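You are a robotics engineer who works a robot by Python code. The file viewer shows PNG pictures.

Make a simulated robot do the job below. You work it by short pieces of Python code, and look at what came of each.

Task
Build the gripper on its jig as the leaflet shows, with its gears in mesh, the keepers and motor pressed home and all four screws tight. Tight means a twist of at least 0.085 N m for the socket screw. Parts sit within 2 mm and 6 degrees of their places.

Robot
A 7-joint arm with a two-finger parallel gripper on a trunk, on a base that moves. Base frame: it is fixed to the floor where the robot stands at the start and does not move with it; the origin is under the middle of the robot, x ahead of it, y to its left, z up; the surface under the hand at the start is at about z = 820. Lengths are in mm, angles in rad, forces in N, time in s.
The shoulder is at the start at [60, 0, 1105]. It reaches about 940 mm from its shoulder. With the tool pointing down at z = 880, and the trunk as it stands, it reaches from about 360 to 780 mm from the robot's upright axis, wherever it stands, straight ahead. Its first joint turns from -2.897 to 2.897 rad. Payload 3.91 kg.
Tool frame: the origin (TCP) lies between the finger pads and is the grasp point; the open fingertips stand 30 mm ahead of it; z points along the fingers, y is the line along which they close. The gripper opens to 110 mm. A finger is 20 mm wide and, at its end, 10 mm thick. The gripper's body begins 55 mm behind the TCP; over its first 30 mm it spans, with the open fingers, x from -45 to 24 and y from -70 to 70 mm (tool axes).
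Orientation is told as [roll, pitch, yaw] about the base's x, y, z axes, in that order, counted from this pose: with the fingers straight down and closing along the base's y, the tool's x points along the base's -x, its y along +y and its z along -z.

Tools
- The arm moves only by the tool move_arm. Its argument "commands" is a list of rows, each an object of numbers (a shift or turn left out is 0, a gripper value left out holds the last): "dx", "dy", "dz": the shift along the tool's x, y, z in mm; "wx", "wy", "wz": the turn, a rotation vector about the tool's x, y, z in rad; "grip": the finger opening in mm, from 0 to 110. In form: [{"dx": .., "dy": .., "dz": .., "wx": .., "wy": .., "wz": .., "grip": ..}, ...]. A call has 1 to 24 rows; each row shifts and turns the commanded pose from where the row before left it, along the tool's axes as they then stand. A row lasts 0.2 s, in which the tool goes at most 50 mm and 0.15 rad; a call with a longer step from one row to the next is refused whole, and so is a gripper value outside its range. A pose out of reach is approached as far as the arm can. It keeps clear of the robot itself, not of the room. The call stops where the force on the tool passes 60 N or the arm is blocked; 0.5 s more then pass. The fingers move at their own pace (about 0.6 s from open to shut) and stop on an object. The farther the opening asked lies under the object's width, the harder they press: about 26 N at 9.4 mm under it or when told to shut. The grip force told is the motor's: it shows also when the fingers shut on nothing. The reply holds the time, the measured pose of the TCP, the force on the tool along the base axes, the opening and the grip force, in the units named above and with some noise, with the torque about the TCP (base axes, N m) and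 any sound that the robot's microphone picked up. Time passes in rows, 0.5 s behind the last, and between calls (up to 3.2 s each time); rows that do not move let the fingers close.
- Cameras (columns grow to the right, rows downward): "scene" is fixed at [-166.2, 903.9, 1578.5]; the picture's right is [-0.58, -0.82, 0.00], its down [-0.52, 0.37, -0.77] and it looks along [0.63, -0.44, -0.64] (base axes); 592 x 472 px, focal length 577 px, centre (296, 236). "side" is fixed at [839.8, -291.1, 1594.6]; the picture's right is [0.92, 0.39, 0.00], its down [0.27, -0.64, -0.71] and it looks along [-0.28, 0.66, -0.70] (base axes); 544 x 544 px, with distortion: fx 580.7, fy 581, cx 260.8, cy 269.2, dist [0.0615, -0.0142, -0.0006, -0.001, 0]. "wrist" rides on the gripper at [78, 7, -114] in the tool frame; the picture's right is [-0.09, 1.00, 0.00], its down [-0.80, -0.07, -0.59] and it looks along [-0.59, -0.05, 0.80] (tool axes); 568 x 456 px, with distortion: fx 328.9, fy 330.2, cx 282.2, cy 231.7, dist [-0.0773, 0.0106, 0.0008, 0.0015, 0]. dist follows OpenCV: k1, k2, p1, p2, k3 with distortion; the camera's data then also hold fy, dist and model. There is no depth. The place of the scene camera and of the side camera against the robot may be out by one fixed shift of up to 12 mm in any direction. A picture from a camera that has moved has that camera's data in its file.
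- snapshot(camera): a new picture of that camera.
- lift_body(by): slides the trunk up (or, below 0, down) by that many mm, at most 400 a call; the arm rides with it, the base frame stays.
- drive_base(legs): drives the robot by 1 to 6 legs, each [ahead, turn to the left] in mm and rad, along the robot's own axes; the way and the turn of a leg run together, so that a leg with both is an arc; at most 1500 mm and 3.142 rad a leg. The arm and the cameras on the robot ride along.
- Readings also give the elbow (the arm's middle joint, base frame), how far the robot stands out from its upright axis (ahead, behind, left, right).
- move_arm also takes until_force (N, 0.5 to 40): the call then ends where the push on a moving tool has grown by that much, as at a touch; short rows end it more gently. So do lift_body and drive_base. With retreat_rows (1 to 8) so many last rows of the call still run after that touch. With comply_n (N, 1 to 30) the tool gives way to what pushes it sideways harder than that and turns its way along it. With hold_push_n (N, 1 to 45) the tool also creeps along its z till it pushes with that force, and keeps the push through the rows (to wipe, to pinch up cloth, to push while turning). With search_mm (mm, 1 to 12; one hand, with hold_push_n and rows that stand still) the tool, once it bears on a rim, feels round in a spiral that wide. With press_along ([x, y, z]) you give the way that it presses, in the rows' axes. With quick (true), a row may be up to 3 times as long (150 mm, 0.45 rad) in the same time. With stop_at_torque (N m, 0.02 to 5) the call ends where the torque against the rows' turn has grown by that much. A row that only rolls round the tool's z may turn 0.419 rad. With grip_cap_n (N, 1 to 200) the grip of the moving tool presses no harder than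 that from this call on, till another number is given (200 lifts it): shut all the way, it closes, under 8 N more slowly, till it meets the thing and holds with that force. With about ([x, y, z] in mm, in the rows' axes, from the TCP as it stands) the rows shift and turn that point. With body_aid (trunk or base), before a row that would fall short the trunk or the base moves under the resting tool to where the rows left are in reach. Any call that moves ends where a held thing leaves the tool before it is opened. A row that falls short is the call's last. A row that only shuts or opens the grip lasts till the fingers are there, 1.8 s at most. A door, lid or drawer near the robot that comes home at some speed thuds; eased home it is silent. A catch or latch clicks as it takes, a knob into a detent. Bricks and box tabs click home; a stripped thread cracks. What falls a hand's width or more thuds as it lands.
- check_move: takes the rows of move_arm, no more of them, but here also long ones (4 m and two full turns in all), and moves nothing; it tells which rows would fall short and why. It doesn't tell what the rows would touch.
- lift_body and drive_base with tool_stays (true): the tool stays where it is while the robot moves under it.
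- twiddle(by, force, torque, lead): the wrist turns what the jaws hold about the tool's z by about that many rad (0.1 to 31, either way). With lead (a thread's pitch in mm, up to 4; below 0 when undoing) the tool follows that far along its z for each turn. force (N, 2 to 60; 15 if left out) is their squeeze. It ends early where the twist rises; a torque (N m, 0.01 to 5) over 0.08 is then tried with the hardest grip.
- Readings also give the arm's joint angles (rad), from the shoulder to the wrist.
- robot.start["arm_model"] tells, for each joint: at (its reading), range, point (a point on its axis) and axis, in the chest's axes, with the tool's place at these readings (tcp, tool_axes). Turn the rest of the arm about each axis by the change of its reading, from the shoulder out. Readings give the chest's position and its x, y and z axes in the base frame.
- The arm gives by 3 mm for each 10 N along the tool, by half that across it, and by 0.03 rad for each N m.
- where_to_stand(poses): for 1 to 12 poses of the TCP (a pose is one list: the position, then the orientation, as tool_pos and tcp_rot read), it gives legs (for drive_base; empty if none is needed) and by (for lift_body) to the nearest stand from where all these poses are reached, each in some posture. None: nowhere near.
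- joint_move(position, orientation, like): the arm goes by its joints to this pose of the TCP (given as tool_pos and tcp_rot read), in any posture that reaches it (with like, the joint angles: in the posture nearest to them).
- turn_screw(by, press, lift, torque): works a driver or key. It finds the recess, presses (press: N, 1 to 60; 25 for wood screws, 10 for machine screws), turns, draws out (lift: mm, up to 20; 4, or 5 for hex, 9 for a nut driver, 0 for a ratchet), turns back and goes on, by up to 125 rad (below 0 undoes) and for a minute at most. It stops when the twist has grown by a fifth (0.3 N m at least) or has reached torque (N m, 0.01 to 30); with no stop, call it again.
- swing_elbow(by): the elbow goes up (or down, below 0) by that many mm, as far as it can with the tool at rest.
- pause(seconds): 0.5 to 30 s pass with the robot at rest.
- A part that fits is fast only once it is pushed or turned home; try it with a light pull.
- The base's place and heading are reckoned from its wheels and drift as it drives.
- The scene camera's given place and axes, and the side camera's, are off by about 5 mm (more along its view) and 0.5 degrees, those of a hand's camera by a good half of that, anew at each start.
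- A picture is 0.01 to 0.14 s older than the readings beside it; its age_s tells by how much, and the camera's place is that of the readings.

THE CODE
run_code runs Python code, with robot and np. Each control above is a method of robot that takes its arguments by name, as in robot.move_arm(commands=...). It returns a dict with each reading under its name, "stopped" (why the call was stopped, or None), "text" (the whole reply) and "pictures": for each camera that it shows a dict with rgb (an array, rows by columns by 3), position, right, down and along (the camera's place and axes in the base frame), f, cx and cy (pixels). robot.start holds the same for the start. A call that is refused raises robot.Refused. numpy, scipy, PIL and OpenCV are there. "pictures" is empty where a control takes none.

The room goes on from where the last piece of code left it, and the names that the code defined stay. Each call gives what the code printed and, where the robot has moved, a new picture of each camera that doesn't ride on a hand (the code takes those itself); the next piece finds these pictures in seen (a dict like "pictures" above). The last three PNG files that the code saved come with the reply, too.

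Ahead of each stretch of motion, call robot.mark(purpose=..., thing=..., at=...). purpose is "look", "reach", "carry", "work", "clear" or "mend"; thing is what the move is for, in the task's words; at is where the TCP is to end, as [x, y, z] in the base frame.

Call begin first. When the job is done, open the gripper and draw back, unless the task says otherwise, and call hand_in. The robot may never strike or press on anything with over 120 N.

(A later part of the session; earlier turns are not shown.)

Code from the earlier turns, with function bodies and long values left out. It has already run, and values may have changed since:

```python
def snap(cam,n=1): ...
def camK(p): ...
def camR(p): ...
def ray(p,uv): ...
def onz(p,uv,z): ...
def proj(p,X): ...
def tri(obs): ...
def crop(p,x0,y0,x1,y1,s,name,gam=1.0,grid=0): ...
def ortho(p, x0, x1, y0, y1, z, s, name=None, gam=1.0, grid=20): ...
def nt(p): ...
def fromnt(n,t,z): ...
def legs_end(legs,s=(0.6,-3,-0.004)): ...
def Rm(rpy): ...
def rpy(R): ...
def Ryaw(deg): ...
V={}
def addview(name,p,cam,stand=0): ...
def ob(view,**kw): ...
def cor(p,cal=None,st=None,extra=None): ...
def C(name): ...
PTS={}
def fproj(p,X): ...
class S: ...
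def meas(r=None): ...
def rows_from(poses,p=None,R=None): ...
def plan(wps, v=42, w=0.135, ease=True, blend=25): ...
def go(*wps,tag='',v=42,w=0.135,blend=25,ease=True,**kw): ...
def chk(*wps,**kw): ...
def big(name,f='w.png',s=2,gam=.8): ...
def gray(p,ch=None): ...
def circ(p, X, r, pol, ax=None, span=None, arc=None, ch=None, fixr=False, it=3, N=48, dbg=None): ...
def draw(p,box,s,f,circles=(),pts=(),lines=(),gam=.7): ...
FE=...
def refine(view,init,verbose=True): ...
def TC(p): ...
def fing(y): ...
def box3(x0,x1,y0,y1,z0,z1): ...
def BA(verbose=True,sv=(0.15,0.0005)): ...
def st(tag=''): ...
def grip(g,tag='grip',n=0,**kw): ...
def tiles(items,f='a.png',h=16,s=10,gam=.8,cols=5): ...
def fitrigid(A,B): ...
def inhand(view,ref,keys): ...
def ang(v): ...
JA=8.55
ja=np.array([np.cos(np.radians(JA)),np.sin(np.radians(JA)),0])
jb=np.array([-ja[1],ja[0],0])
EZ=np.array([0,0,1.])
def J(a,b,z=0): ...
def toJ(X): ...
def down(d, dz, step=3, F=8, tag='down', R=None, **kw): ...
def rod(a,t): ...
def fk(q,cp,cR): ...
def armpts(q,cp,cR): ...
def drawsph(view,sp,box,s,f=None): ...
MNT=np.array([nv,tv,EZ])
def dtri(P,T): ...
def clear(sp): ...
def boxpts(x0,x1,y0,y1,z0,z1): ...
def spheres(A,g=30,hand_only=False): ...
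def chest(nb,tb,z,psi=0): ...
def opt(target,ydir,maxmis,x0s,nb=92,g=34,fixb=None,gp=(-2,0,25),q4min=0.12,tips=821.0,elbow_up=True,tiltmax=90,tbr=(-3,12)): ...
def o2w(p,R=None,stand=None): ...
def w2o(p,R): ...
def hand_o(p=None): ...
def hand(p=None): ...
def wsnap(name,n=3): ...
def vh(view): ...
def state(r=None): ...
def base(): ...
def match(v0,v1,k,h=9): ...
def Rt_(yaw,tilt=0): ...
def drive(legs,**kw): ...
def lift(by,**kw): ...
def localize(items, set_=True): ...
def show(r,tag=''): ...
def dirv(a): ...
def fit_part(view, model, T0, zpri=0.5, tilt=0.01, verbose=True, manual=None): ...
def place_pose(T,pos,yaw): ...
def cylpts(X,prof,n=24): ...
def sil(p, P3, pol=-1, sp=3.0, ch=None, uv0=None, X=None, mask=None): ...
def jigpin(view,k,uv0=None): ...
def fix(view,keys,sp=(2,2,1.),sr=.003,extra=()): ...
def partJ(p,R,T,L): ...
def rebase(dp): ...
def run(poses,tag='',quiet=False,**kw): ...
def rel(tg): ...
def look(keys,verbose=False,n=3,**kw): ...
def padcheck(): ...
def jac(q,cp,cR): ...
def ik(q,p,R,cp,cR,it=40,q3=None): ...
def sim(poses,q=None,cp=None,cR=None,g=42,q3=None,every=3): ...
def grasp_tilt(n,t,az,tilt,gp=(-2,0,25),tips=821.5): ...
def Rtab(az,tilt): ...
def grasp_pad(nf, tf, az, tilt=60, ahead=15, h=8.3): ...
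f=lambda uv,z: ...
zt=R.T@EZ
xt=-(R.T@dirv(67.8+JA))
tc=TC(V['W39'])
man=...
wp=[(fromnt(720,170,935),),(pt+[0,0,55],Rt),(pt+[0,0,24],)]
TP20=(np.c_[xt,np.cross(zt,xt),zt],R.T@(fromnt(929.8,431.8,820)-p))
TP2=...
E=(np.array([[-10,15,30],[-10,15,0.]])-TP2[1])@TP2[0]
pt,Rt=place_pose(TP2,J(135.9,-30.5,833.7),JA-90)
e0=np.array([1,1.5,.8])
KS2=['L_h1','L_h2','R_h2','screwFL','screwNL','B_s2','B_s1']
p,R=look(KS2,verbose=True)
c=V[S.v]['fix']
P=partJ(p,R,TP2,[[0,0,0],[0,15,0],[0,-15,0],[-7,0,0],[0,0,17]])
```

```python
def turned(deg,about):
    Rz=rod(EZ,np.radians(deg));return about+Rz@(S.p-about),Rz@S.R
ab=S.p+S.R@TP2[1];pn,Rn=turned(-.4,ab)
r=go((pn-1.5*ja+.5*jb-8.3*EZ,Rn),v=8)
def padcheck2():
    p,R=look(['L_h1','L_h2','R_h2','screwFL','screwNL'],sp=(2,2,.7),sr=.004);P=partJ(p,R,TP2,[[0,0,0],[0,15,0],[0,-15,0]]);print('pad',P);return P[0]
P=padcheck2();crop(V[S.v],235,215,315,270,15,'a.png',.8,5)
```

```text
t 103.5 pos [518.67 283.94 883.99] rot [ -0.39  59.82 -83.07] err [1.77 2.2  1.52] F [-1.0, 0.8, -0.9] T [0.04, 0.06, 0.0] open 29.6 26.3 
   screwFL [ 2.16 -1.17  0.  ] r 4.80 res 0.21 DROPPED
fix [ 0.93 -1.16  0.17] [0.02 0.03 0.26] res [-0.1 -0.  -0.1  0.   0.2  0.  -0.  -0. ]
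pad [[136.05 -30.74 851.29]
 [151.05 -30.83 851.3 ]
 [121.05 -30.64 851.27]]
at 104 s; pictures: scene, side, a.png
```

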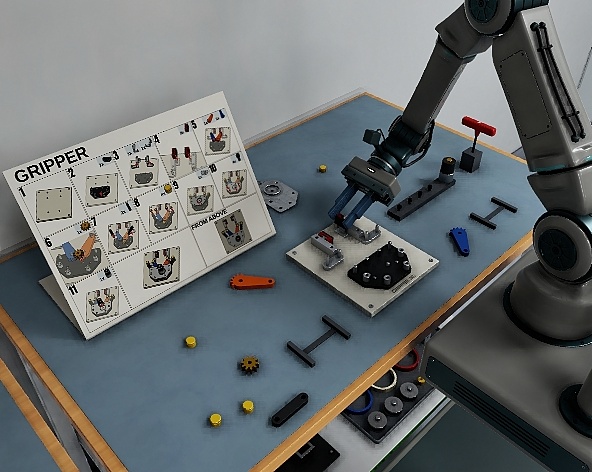

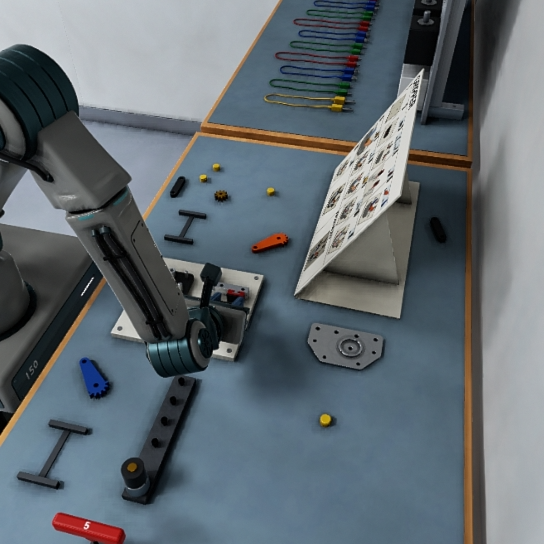

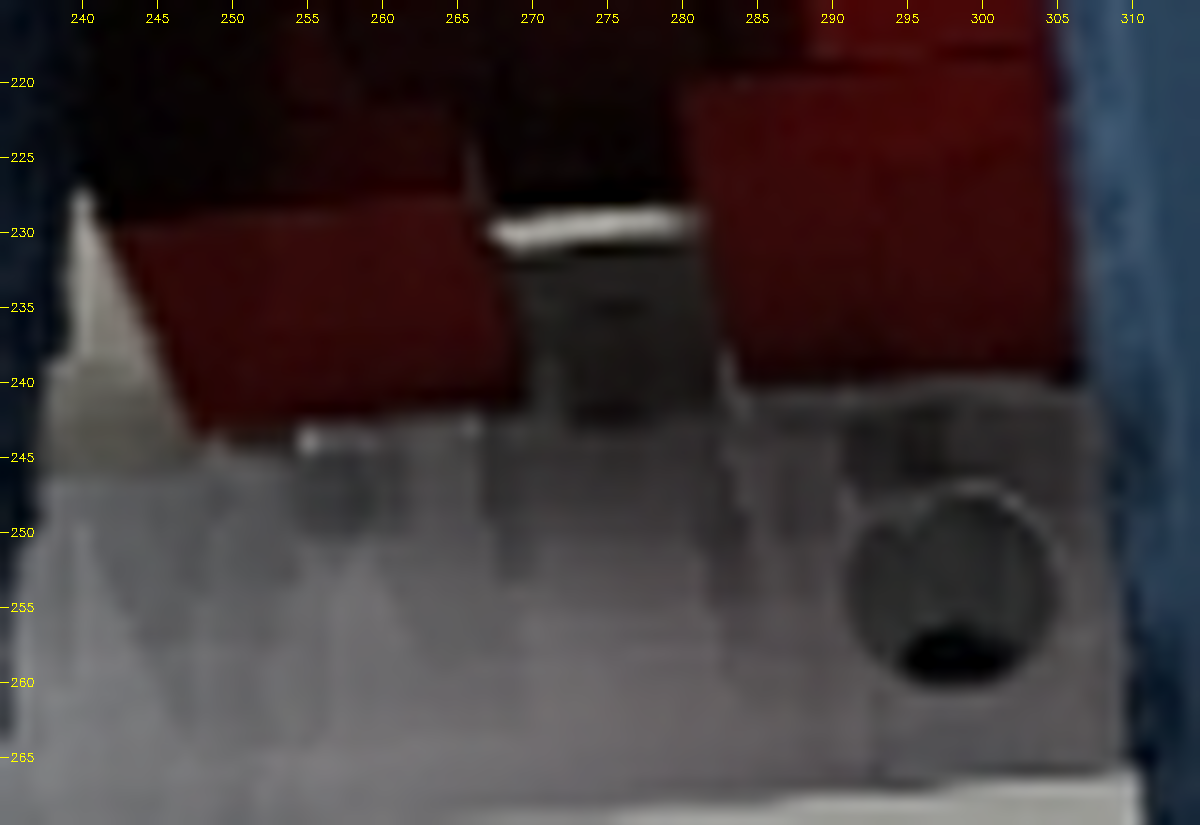

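```python
d=.35*jb
r=run([(S.p+d-z*EZ,S.R,None) for z in(1,2.2,3.4,4.6,6.5,9,12,15,17,18.5,20)],'down',until_force=6)
P=padcheck2();crop(V[S.v],215,180,335,280,10,'a.png',.7,5)
```

```text
down t 105.2 pos [518.18 283.91 880.27] rot [ -0.35  59.9  -83.01] err [1.33 1.82 1.52] F [0.3, -0.6, 1.0] T [0.01, 0.0, -0.03] open 29.6 26.0 STOP: stopped in row 6: the force on the tool changed by as much as was asked; the commanded pose now lies on the row's line, as far along as the tool got
   screwNL [1.98 0.72 0.  ] r 3.54 res 0.22 DROPPED
fix [ 0.49 -1.18  0.28] [0.1  0.1  0.42] res [ 0.1 -0.   0.1 -0.2  0.1  0.2 -0.5  0. ]
pad [[135.08 -30.55 847.7 ]
 [150.08 -30.6  847.71]
 [120.08 -30.5  847.69]]
at 105 s; pictures: scene, side, a.png
```

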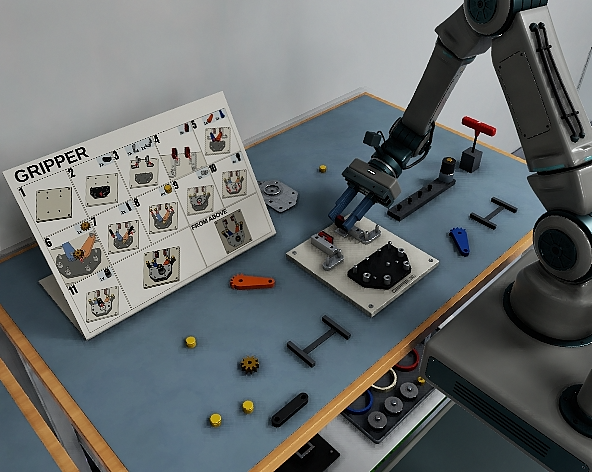

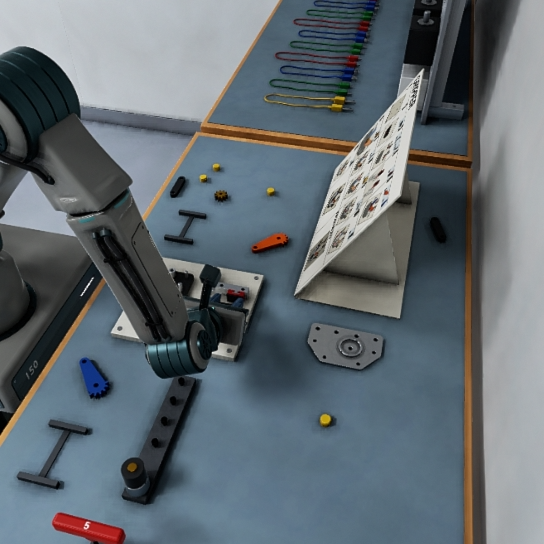

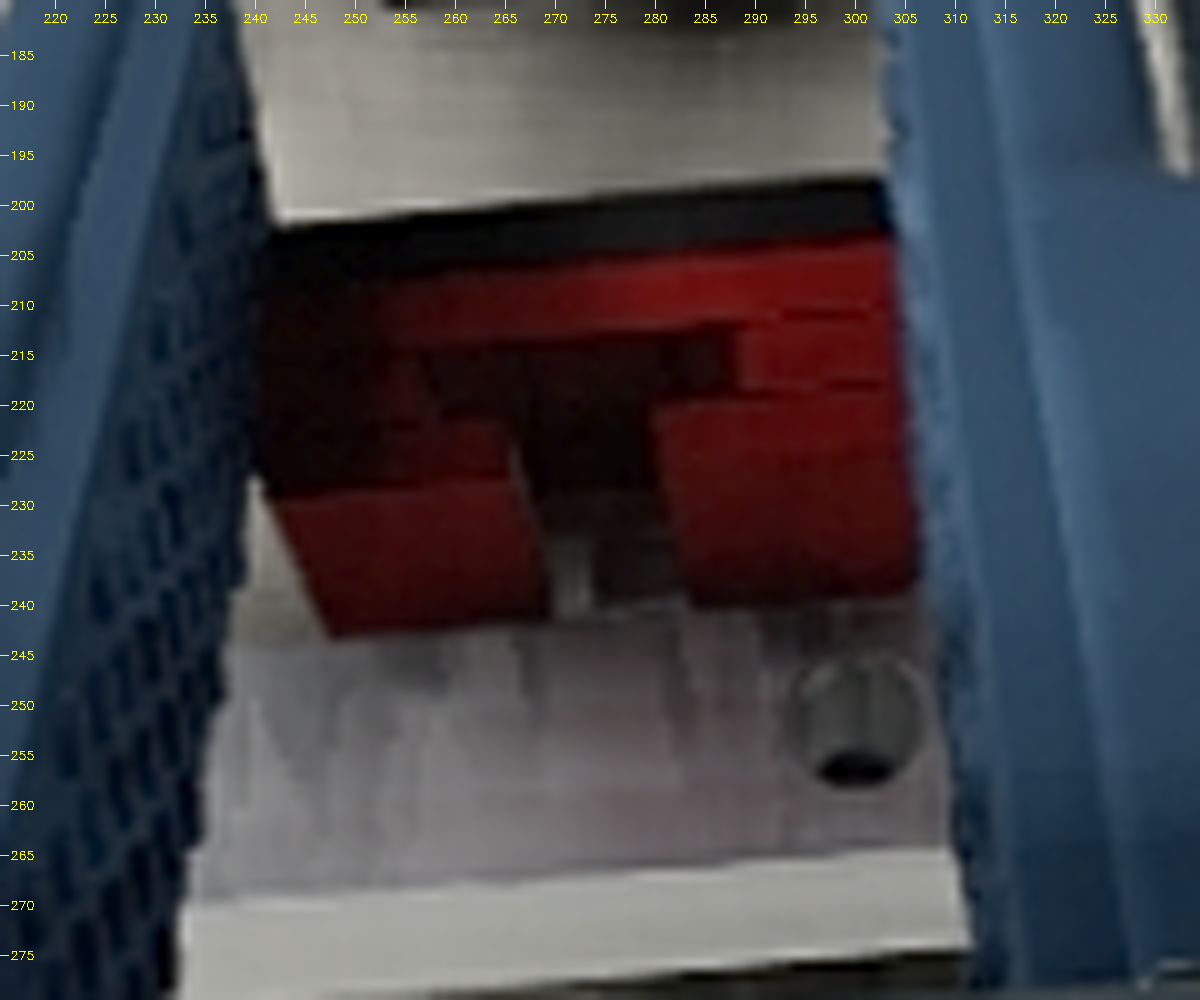

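```python
d=.85*ja+.12*jb
r=run([(S.p+d*.6+.3*EZ,S.R,None),(S.p+d+.3*EZ,S.R,None)]+[(S.p+d-z*EZ,S.R,None) for z in(.5,1.5,3,5,8,11,13.5,15,16.5)],'down',until_force=6)
P=padcheck2()
```

```text
down t 106.9 pos [519.9  284.57 880.7 ] rot [ -0.29  59.84 -82.91] err [2.23 2.24 1.52] F [0.0, 0.9, 0.3] T [0.0, -0.04, 0.0] open 29.6 26.3 STOP: stopped in row 6: the force on the tool changed by as much as was asked; the commanded pose now lies on the row's line, as far along as the tool got
   screwNL [-0.52  0.54  0.  ] r 2.59 res 0.33 DROPPED
fix [ 0.12 -1.55  0.04] [0.1  0.13 0.34] res [ 0.2 -0.1  0.2 -0.1 -0.   0.2 -0.8 -0. ]
pad [[136.46 -30.49 847.89]
 [151.46 -30.55 847.9 ]
 [121.46 -30.44 847.88]]
at 107 s; pictures: scene, side
```

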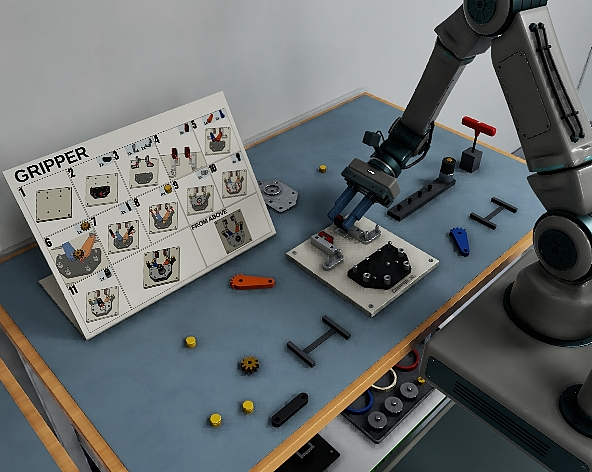

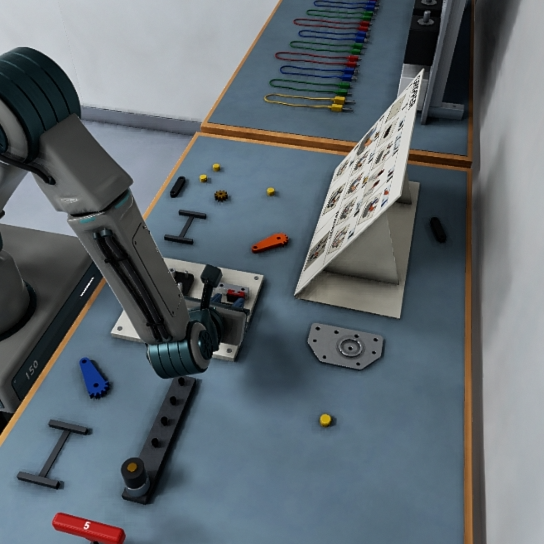

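```python
crop(V[S.v],235,215,315,270,15,'a.png',.6,5)
def press(F,search=None,n=6,dirw=-EZ,tag='press',**kw):
    a=S.R.T@dirw
    k=dict(hold_push_n=F)
    if abs(a[2])<.9999:k['press_along']=[float(x) for x in a]
    if search:k['search_mm']=search
    return run([(S.p.copy(),S.R.copy(),None)]*n,tag,**k,**kw)
robot.mark(purpose='work',thing='second pad',at=list(pt))
r=press(5,1.2)
P=padcheck2();crop(V[S.v],215,180,335,280,10,'b.png',.7,5)
```

```text
press t 112.6 pos [520.11 284.63 864.37] rot [ -0.49  60.09 -82.87] err [2.23 2.24 1.52] F [-0.8, -0.3, 0.0] T [0.02, -0.03, -0.02] open 29.6 25.8 STOP: stopped in row 6: it sank and bears again, or is held from two sides; the commanded pose is now the measured one
   > mean force: [-0.2, -0.08, 2.29]
   > the tool went since the first touch: [0.6, 0.8, -16.0]
fix [ 0.16 -0.11 -0.49] [0.14 0.56 0.03] res [ 0.3  0.5  0.5 -0.  -0.2 -0.1 -0.6 -0.2 -0.1 -0.2]
pad [[136.64 -28.85 831.07]
 [151.64 -28.93 830.94]
 [121.65 -28.77 831.19]]
at 113 s; pictures: scene, side, a.png, b.png
```

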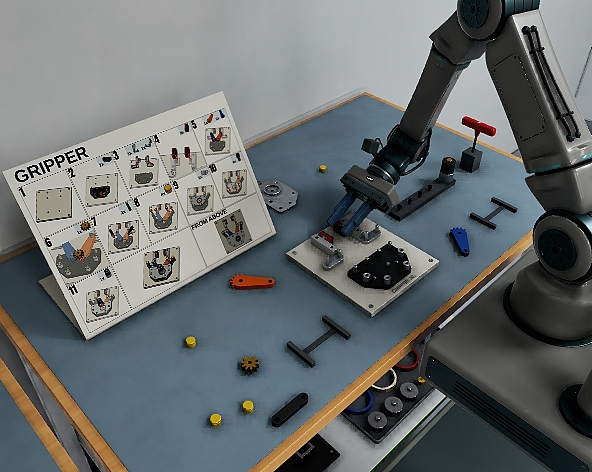

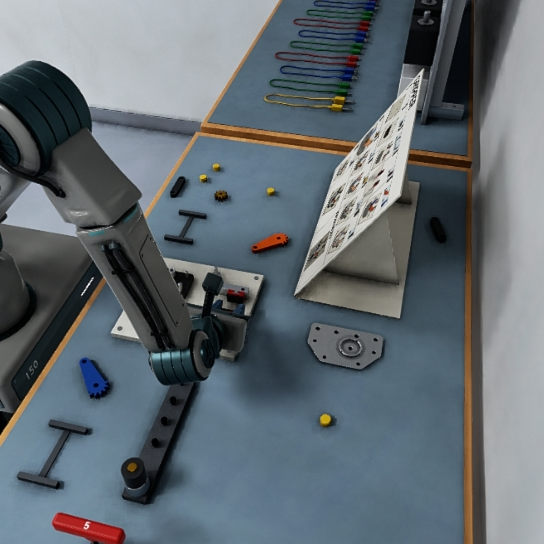

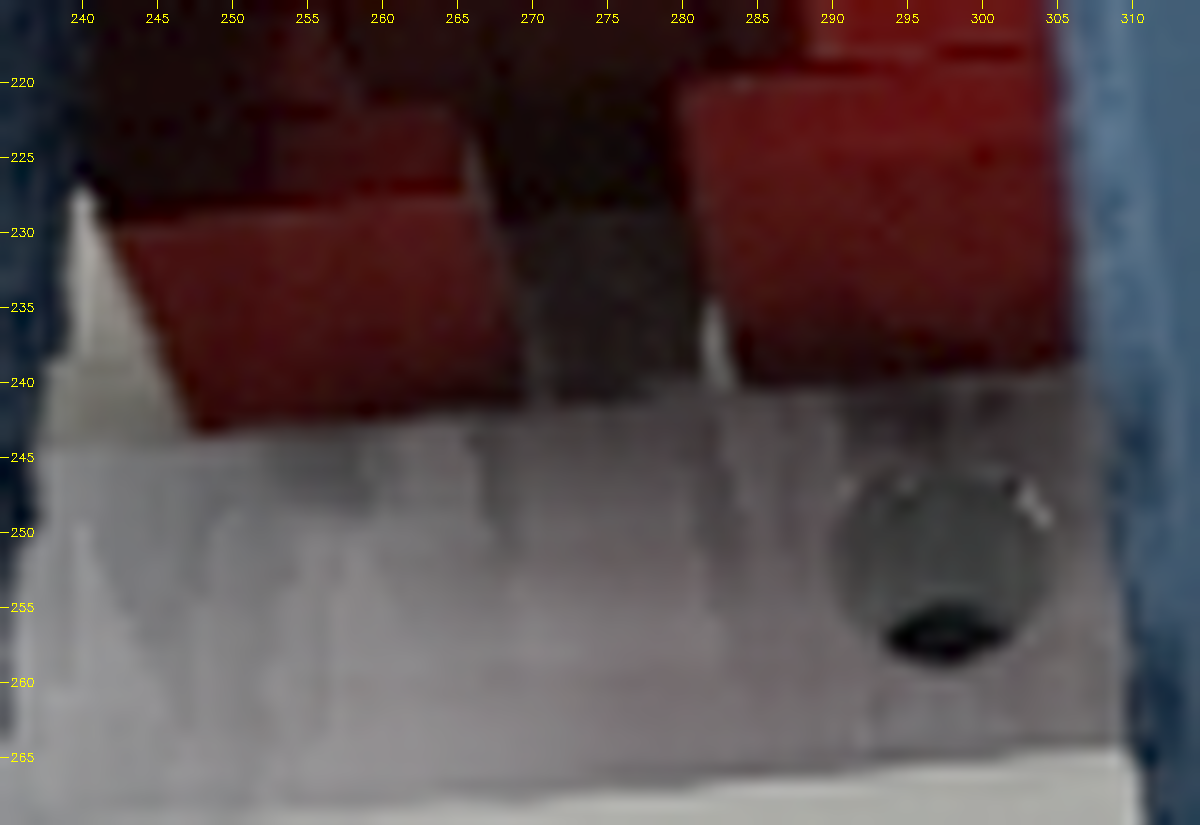

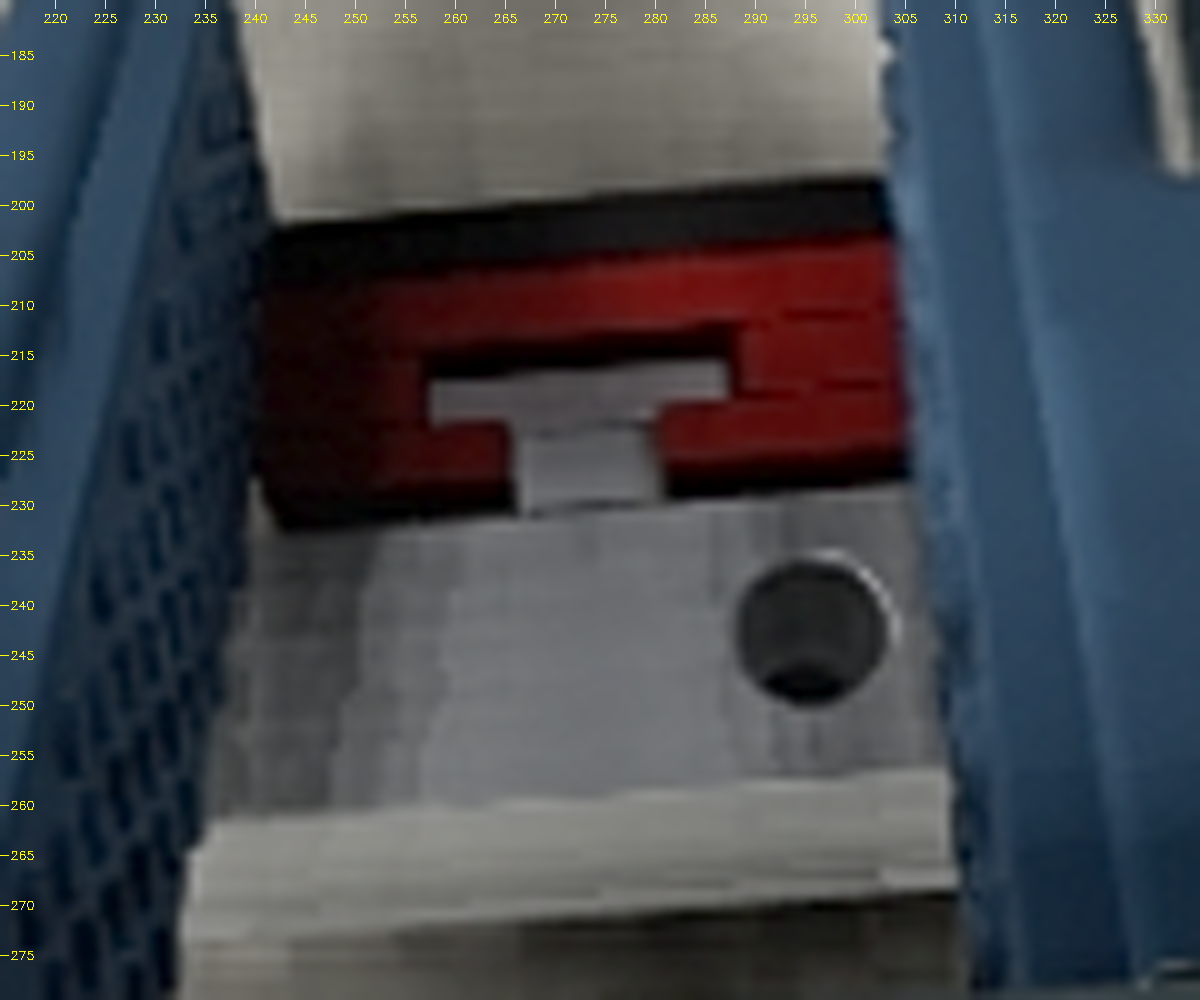

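```python
S.p=hand()[0]
_run=run
def run(poses,tag='',quiet=False,**kw):
    r=_run(poses,tag,quiet,**kw)
    if r['stopped'] and 'now the measured one' in r['stopped']:S.p,S.R=hand()
    return r
robot.mark(purpose='clear',thing='second pad',at=list(S.p+[0,0,50]))
r=run([(S.p,S.R,44)],'open')
c=C('W30');O1=circ(c,onz(c,(477.3,187.3),828),3.9,-1)[0];O2=circ(c,onz(c,(395.7,204.7),828),3.9,-1)[0];print(O1,O2,np.linalg.norm(O1-O2),ang(O2-O1))
aO=ang(O2-O1);tg=O1+30*dirv(aO);tg[2]=851.7
robot.mark(purpose='reach',thing='orange gear arm',at=list(tg))
r=go((S.p+[0,0,45],),(J(130,40,945),Rt_(-100,-20)))
wsnap('W41')
r=go((tg+[0,0,45],Ryaw(aO),40))
wsnap('W42');big('W41','a.png');big('W42','b.png')
c=C('W42');H=[circ(c,X,3.9,-1,span=3.5) for X in(O1,O2)];print(H,np.linalg.norm(H[1][0]-H[0][0]),ang(H[1][0]-H[0][0]))
```

```text
open t 113.2 pos [520.09 284.61 864.36] rot [ -0.51  60.08 -82.9 ] err [-0.02 -0.03 -0.01] F [0.5, 0.6, -0.6] T [0.03, 0.03, -0.01] open 44.3 0.1 
   > mean force: [0.08, -0.13, -0.06]
[518.75 533.33 828.  ] [486.58 489.5  828.  ] 54.367418335358764 -126.2684076342637
 t 115.3 pos [503.43 357.82 945.38] rot [   0.1    20.03 -100.02] err [ 1.07 -0.31  0.38] F [-0.4, -0.3, 0.0] T [-0.01, 0.03, -0.01] open 44.3 0.1 
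 t 116.9 pos [503.22 508.34 896.32] rot [   0.17    0.05 -126.16] err [ 2.22 -0.8  -0.38] F [-0.2, -0.5, 0.0] T [-0.01, -0.01, 0.0] open 39.5 0.1 
[(array([517.75, 532.11, 828.  ]), np.float64(3.9744104039922425), np.float64(0.008314553463078944)), (array([485.75, 488.14, 828.  ]), np.float64(3.9831652481105086), np.float64(0.05392288988444137))] 54.38542625724517 -126.04225374311329
at 117 s; pictures: scene, side, a.png, b.png
```

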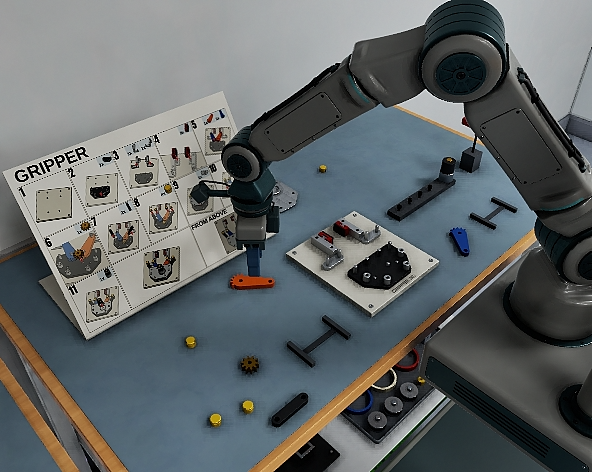

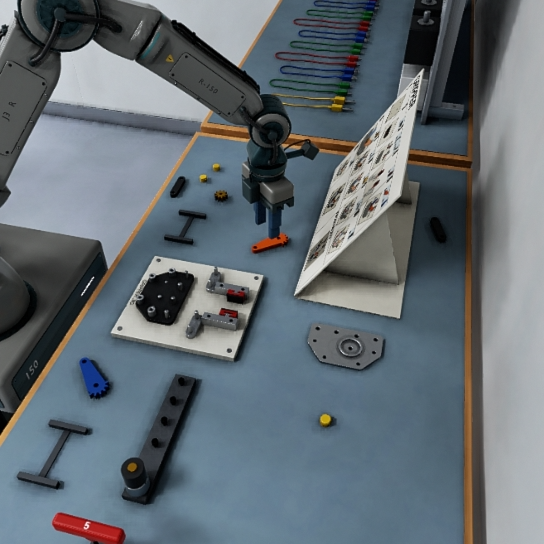

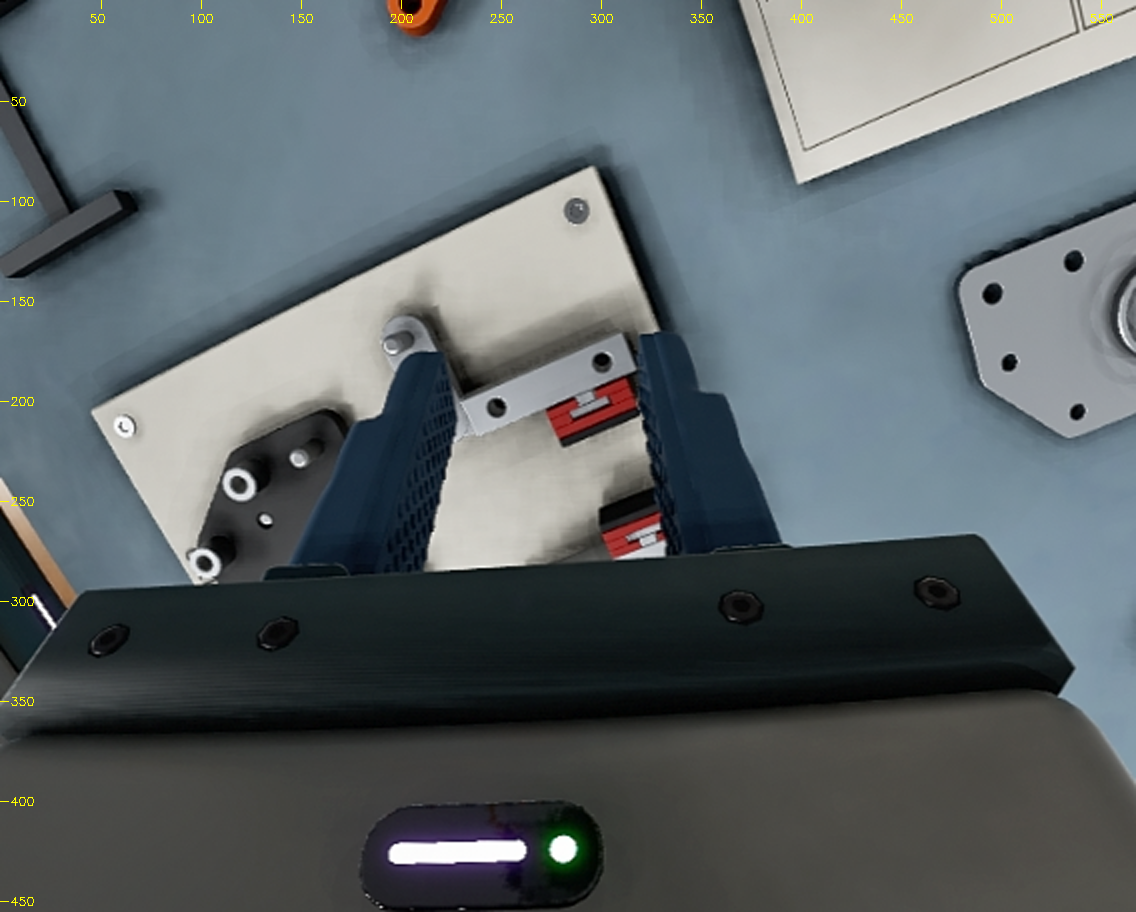

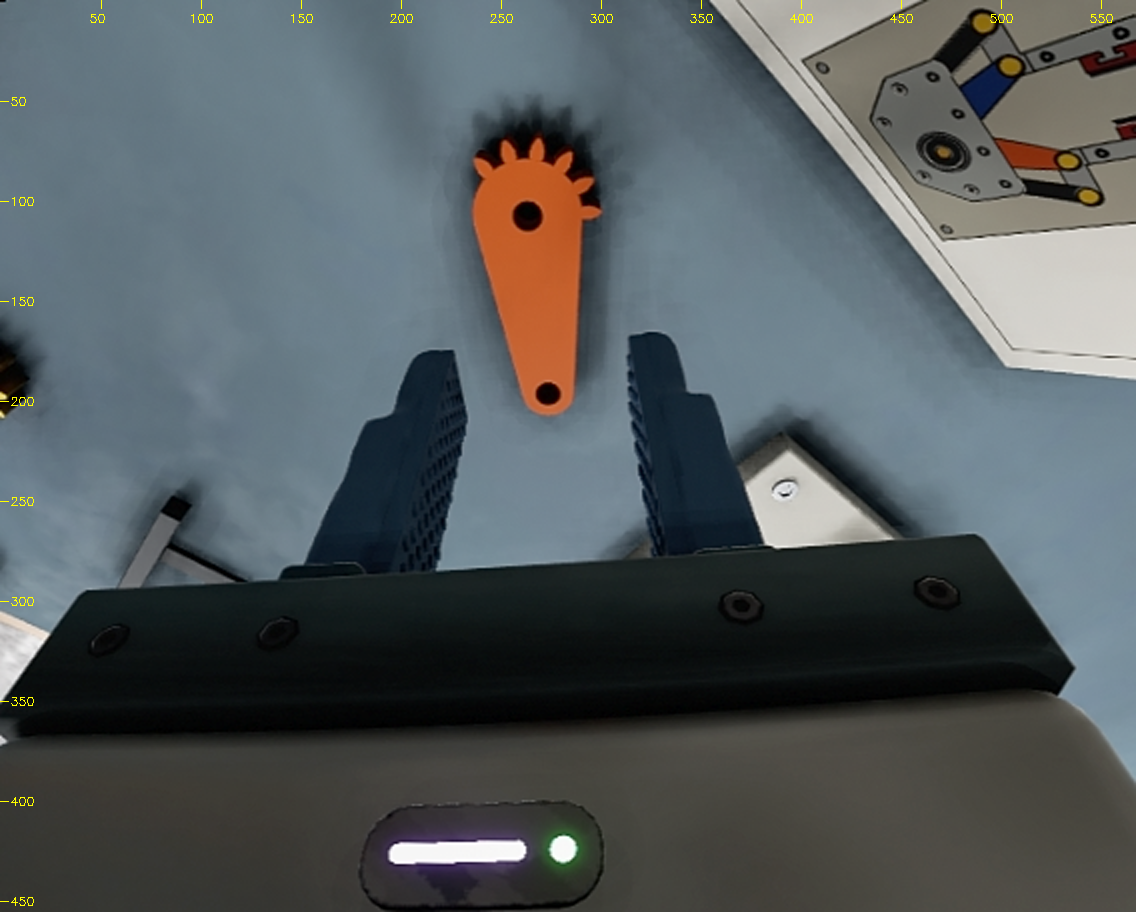

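```python
O1=H[0][0];aO=ang(H[1][0]-H[0][0]);tg=O1+29*dirv(aO);tg[2]=851.8
r=go((rel(tg)+[.5,0,0],Ryaw(aO)),v=18)
wsnap('W43');c=C('W43');H=[circ(c,X,3.95,-1,span=3.5) for X in(O1,O1+54.4*dirv(aO))];p,R=hand();Ht=np.array([(x[0]-p)@R for x in H]);print(Ht,np.linalg.norm(Ht[0]-Ht[1]))
```

```text
t 118.1 pos [498.98 509.47 851.34] rot [   0.19    0.18 -125.98] err [ 0.01  0.   -0.84] F [-0.2, 0.0, -0.1] T [0.0, -0.02, 0.0] open 39.5 0.1 
[[ 28.87   0.5   23.43]
 [-25.58   0.49  23.26]] 54.444398235623105
at 118 s; pictures: scene, side
```

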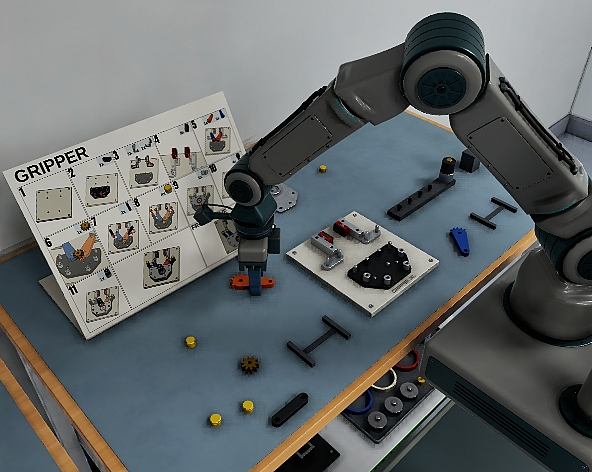

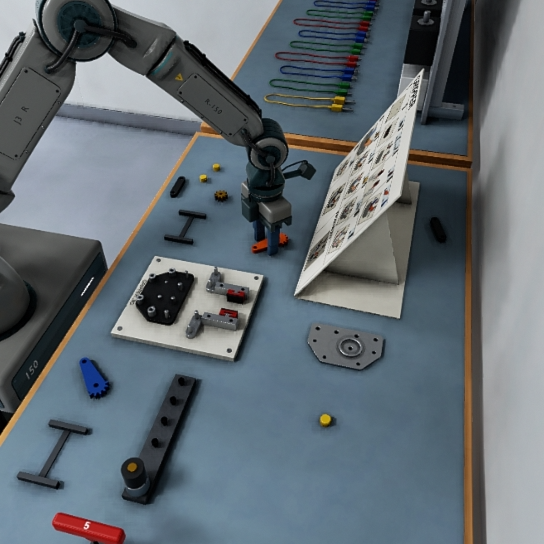

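```python
r=run([(S.p+.4*S.R[:,1],S.R,None),(S.p+.4*S.R[:,1],S.R,0)],'close')
wsnap('W44')
AMOD={'g':(np.array([0,0,8.]),3.95,-1),'e':(np.array([54.42,0,8.]),3.95,-1)}
def T_from(view,X,yaw):
    p,R=vh(view);return (R.T@rod(EZ,np.radians(yaw)),R.T@(np.array(X)-p))
T0=T_from('W43',np.r_[H[0][0][:2],820],ang(H[1][0]-H[0][0]))
TO=fit_part('W44',AMOD,T0,zpri=.4)
PTS['R_pi']=J(83.7,-39,854.8);PTS['R_po']=J(83.6,-71.4,854.8);PTS['L_pi']=J(83.4,39.4,854.8);PTS['L_po']=J(83.3,71.8,854.8)
def arm_target(T,k1,k2,z,L=54.42):
    a,b=PTS[k1].copy(),PTS[k2].copy();y=ang(b-a);m=(a+b)/2-L/2*dirv(y);m[2]=z;return place_pose(T,m,y)
pt,Rt=arm_target(TO,'B_p3','R_pi',840);print(toJ(pt),np.degrees(rpy(Rt)))
robot.mark(purpose='carry',thing='orange gear arm',at=list(pt))
r=go((S.p+[0,0,60],),(pt+[0,0,52],Rt),(pt+[0,0,24],),v=36)
wsnap('W45');big('W45','a.png')
TO=fit_part('W45',AMOD,TO,zpri=.4)
```

```text
close t 118.8 pos [498.84 509.42 851.87] rot [   0.14    0.08 -126.04] err [-0.45  0.19 -0.31] F [-0.5, -0.2, 0.2] T [0.0, -0.01, 0.0] open 22.9 25.6 
   g [29.67 -0.1  23.43] r 4.03 res 0.03
   e [-24.84  -0.09  23.26] r 4.01 res 0.03
in hand shift [-0.79 -0.6   0.03] [ 0.   -0.09  0.02] res [ 0.  0. -0. -0.]
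[ 61.15 -29.11 871.26] [  0.19   0.27 -15.12]
 t 122.9 pos [445.09 279.83 895.31] rot [  0.13   0.21 -15.27] err [0.54 0.29 0.04] F [0.6, -0.3, 0.4] T [-0.05, 0.02, 0.01] open 22.9 26.0 
   g [29.91 -0.18 23.41] r 3.96 res 0.02
   e [-24.62  -0.17  23.15] r 3.89 res 0.06
in hand shift [-0.22 -0.08  0.03] [ 0.   -0.12  0.01] res [ 0.  0. -0. -0.]
at 123 s; pictures: scene, side, a.png
```

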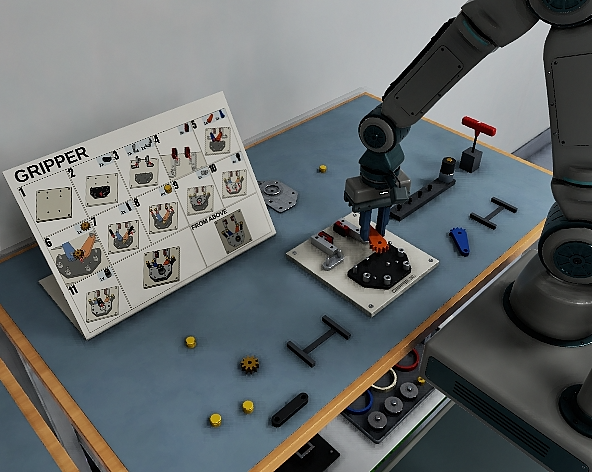

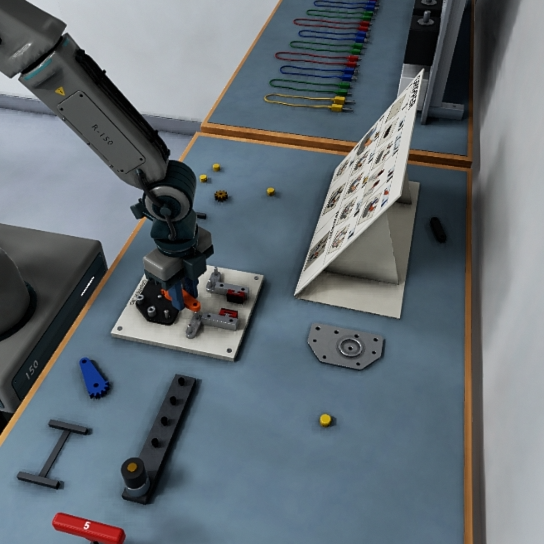

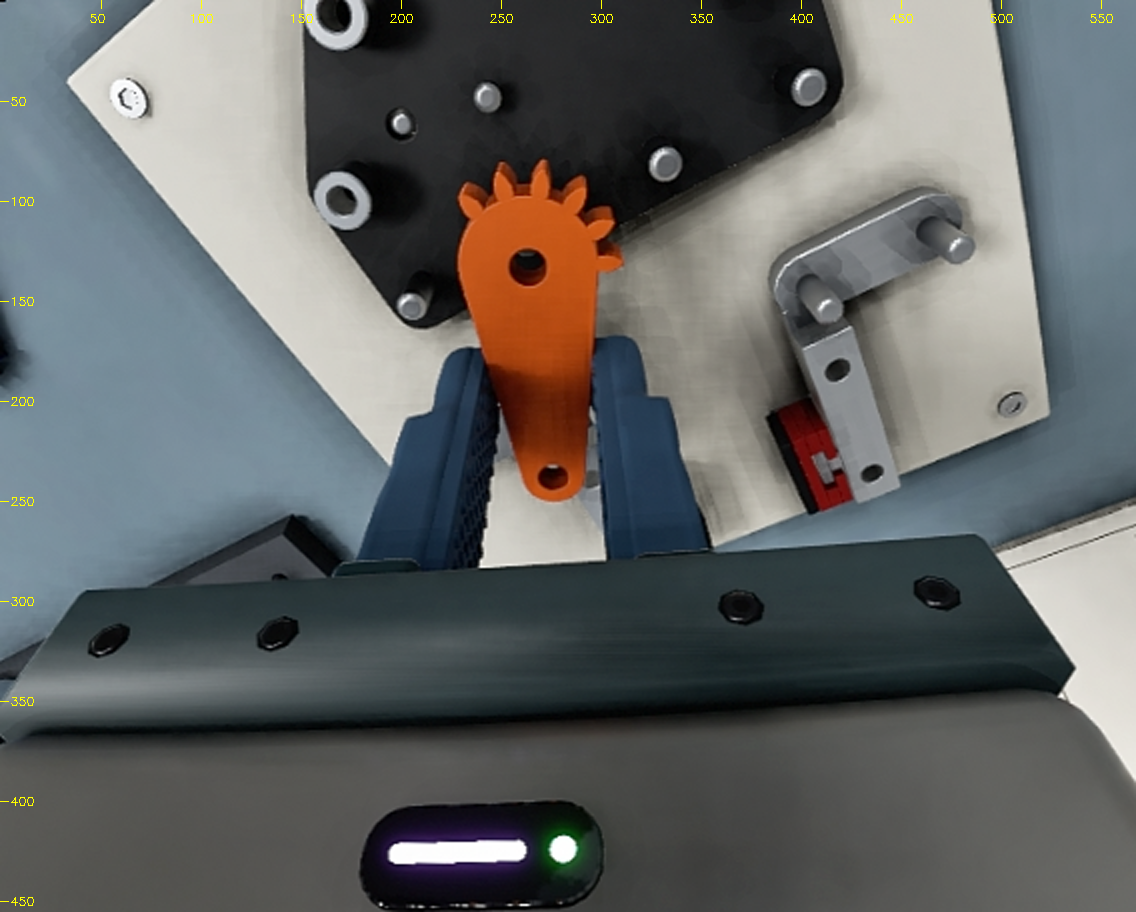

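```python
for k in('B_p1','B_p2','B_p3','B_p4'):FE[k]=(3.45,1)
for k in('B_s1','B_s2','B_s3','B_s4'):FE[k]=(6.45,1)
FE['B_pp']=(2.8,1)
S.fo=np.zeros(3)
KS3=['B_p1','B_p2','B_p4','B_pp','B_s4','L_h1','L_h2','screwFL']
def armcheck(T,k1,k2,keys,L=54.42):
    p,R=look(keys,sp=(2,2,1),sr=.003);P=partJ(p,R,T,[[0,0,0],[L,0,0]]);G=toJ([PTS[k1],PTS[k2]])
    e=(G-P).mean(0)[:2];dy=ang(G[1]-G[0])-ang(P[1]-P[0]);print('holes',P,'e',e,'dyaw %.2f'%dy);return e,dy,P[:,2].mean(),p+R@(T[0]@[L/2,0,0]+T[1])-p
e,dy,zb,off=armcheck(TO,'B_p3','R_pi',KS3)
c=V[S.v]['fix']
for k,uv in(('L_pi',(413.5,154)),('L_po',(479,124.5))):print(k,toJ(onz(c,uv,854.8)),toJ(PTS[k]))
draw(c,(370,80,520,200),8,'a.png',[(PTS['L_pi'],3.45),(PTS['L_po'],3.45),(PTS['L_pi']-14.8*EZ,3.45),(PTS['L_po']-14.8*EZ,3.45)],gam=1);
```

```text
fix [-0.37  0.52  1.06] [ 0.18  0.27 -0.04] res [ 0.5  0.1  0.3  0.4 -0.3 -0.6 -1.1 -0.1  0.3  0.4 -0.3 -0.2 -0.1 -0.4  0.3  0.2]
holes [[ 33.84 -16.22 865.26]
 [ 83.62 -38.21 865.14]] e [ 0.06 -0.87] dyaw 0.18
L_pi [ 83.15  39.33 854.8 ] [ 83.4  39.4 854.8]
L_po [ 83.38  71.74 854.8 ] [ 83.3  71.8 854.8]
at 123 s; pictures: a.png
```

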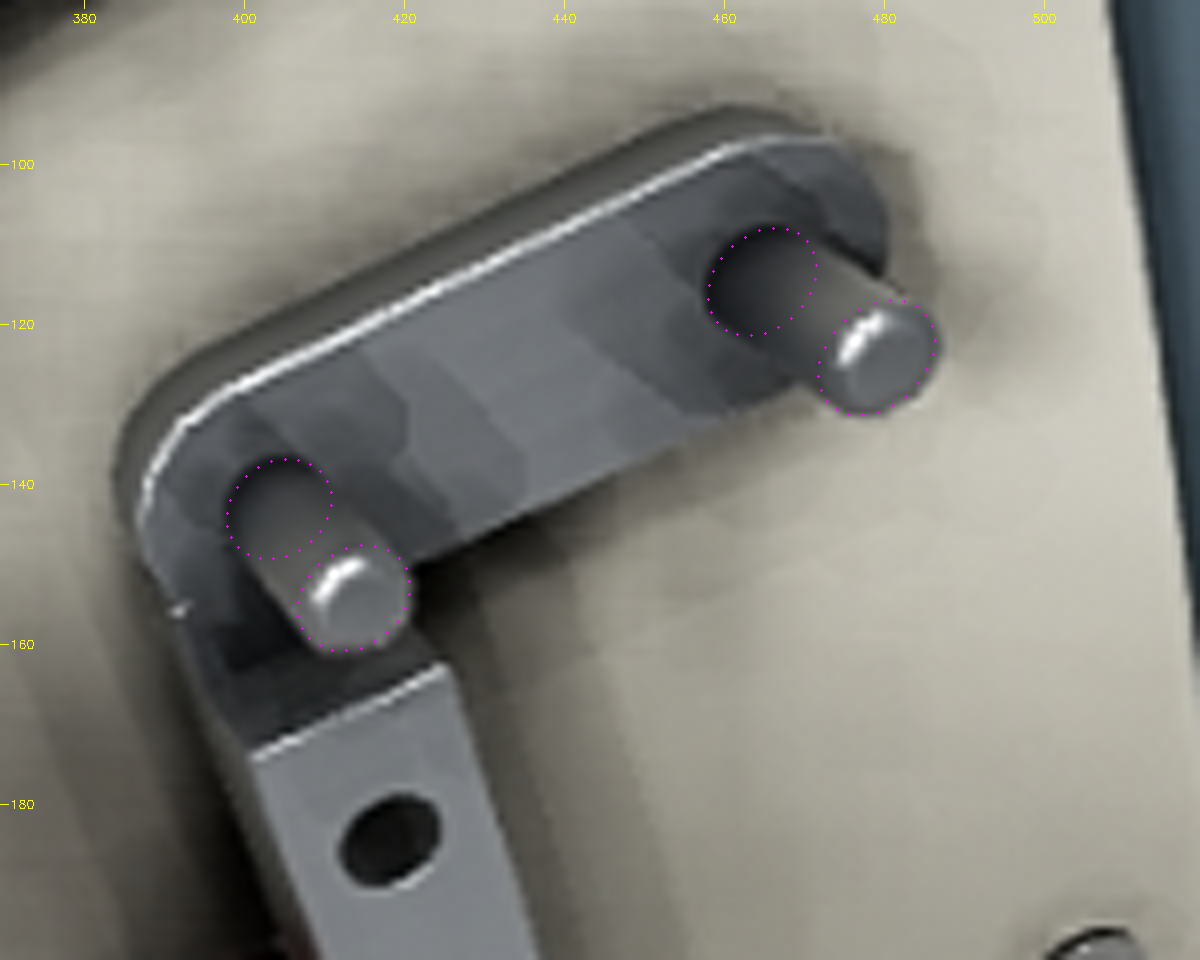

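```python
def step_to(e,dy,dz,off):
    ab=S.p+off;pn,Rn=turned(dy,ab);return pn+e[0]*ja+e[1]*jb-dz*EZ,Rn
def descend(e,dy,off,total,F=6,step=2.5,first=1.0):
    pn,Rn=step_to(e,dy,0,off);n=int(np.ceil((total-first)/step))
    return run([(pn-z*EZ,Rn,None) for z in np.linspace(first,total,n+1)],'down',until_force=F)
r=go(step_to(e,dy,zb-859,off),v=8)
e,dy,zb,off=armcheck(TO,'B_p3','R_pi',KS3)
if np.abs(e).max()<1.2:
    r=descend(e*.8,dy,off,zb-840+2.5)
    e,dy,zb,off=armcheck(TO,'B_p3','R_pi',KS3);T2=fit_part(S.v,AMOD,TO);big(S.v,'a.png')
```

```text
t 123.7 pos [446.52 280.17 890.99] rot [  0.18   0.22 -14.78] err [1.78 1.47 1.92] F [-0.9, -1.0, -0.1] T [-0.02, 0.0, 0.02] open 22.9 25.6 
   screwFL [2.53 2.06 0.  ] r 4.11 res 0.21 DROPPED
fix [-1.76 -0.68  0.05] [ 0.24 -0.19 -0.  ] res [ 0.1  0.2  0.2  0.3 -0.1 -1.1 -1.2 -0.2  0.4  0.2 -1.3 -1.1  5.   1.3]
holes [[ 33.91 -17.3  859.71]
 [ 83.89 -38.84 859.99]] e [-0.11 -0.02] dyaw -0.35
down t 126.3 pos [444.59 279.74 871.71] rot [  0.04   0.21 -15.36] err [-0.07  1.08  1.92] F [-1.1, -0.2, 0.4] T [-0.01, 0.03, -0.03] open 22.9 25.7 STOP: stopped in row 10: the force on the tool changed by as much as was asked; the commanded pose now lies on the row's line, as far along as the tool got
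   screwFL [-1.76 -1.13  0.  ] r 4.17 res 0.22 DROPPED
fix [-0.09 -0.21  0.56] [0.04 0.52 0.07] res [ 0.5  0.1  0.2  0.5 -0.3 -0.5 -1.3 -0.2  0.5  0.4 -0.4 -0.3  0.2 -0.1]
holes [[ 33.33 -17.12 841.28]
 [ 83.12 -39.09 840.96]] e [0.57 0.01] dyaw 0.16
   g [30.06 -0.16 23.37] r 4.14 res 0.04
   e [-24.56  -0.01  23.01] r 4.19 res 0.07
in hand shift [-0.14  0.02  0.09] [ 0.   -0.2   0.16] res [ 0.  0. -0. -0.]
at 126 s; pictures: scene, side, a.png
```

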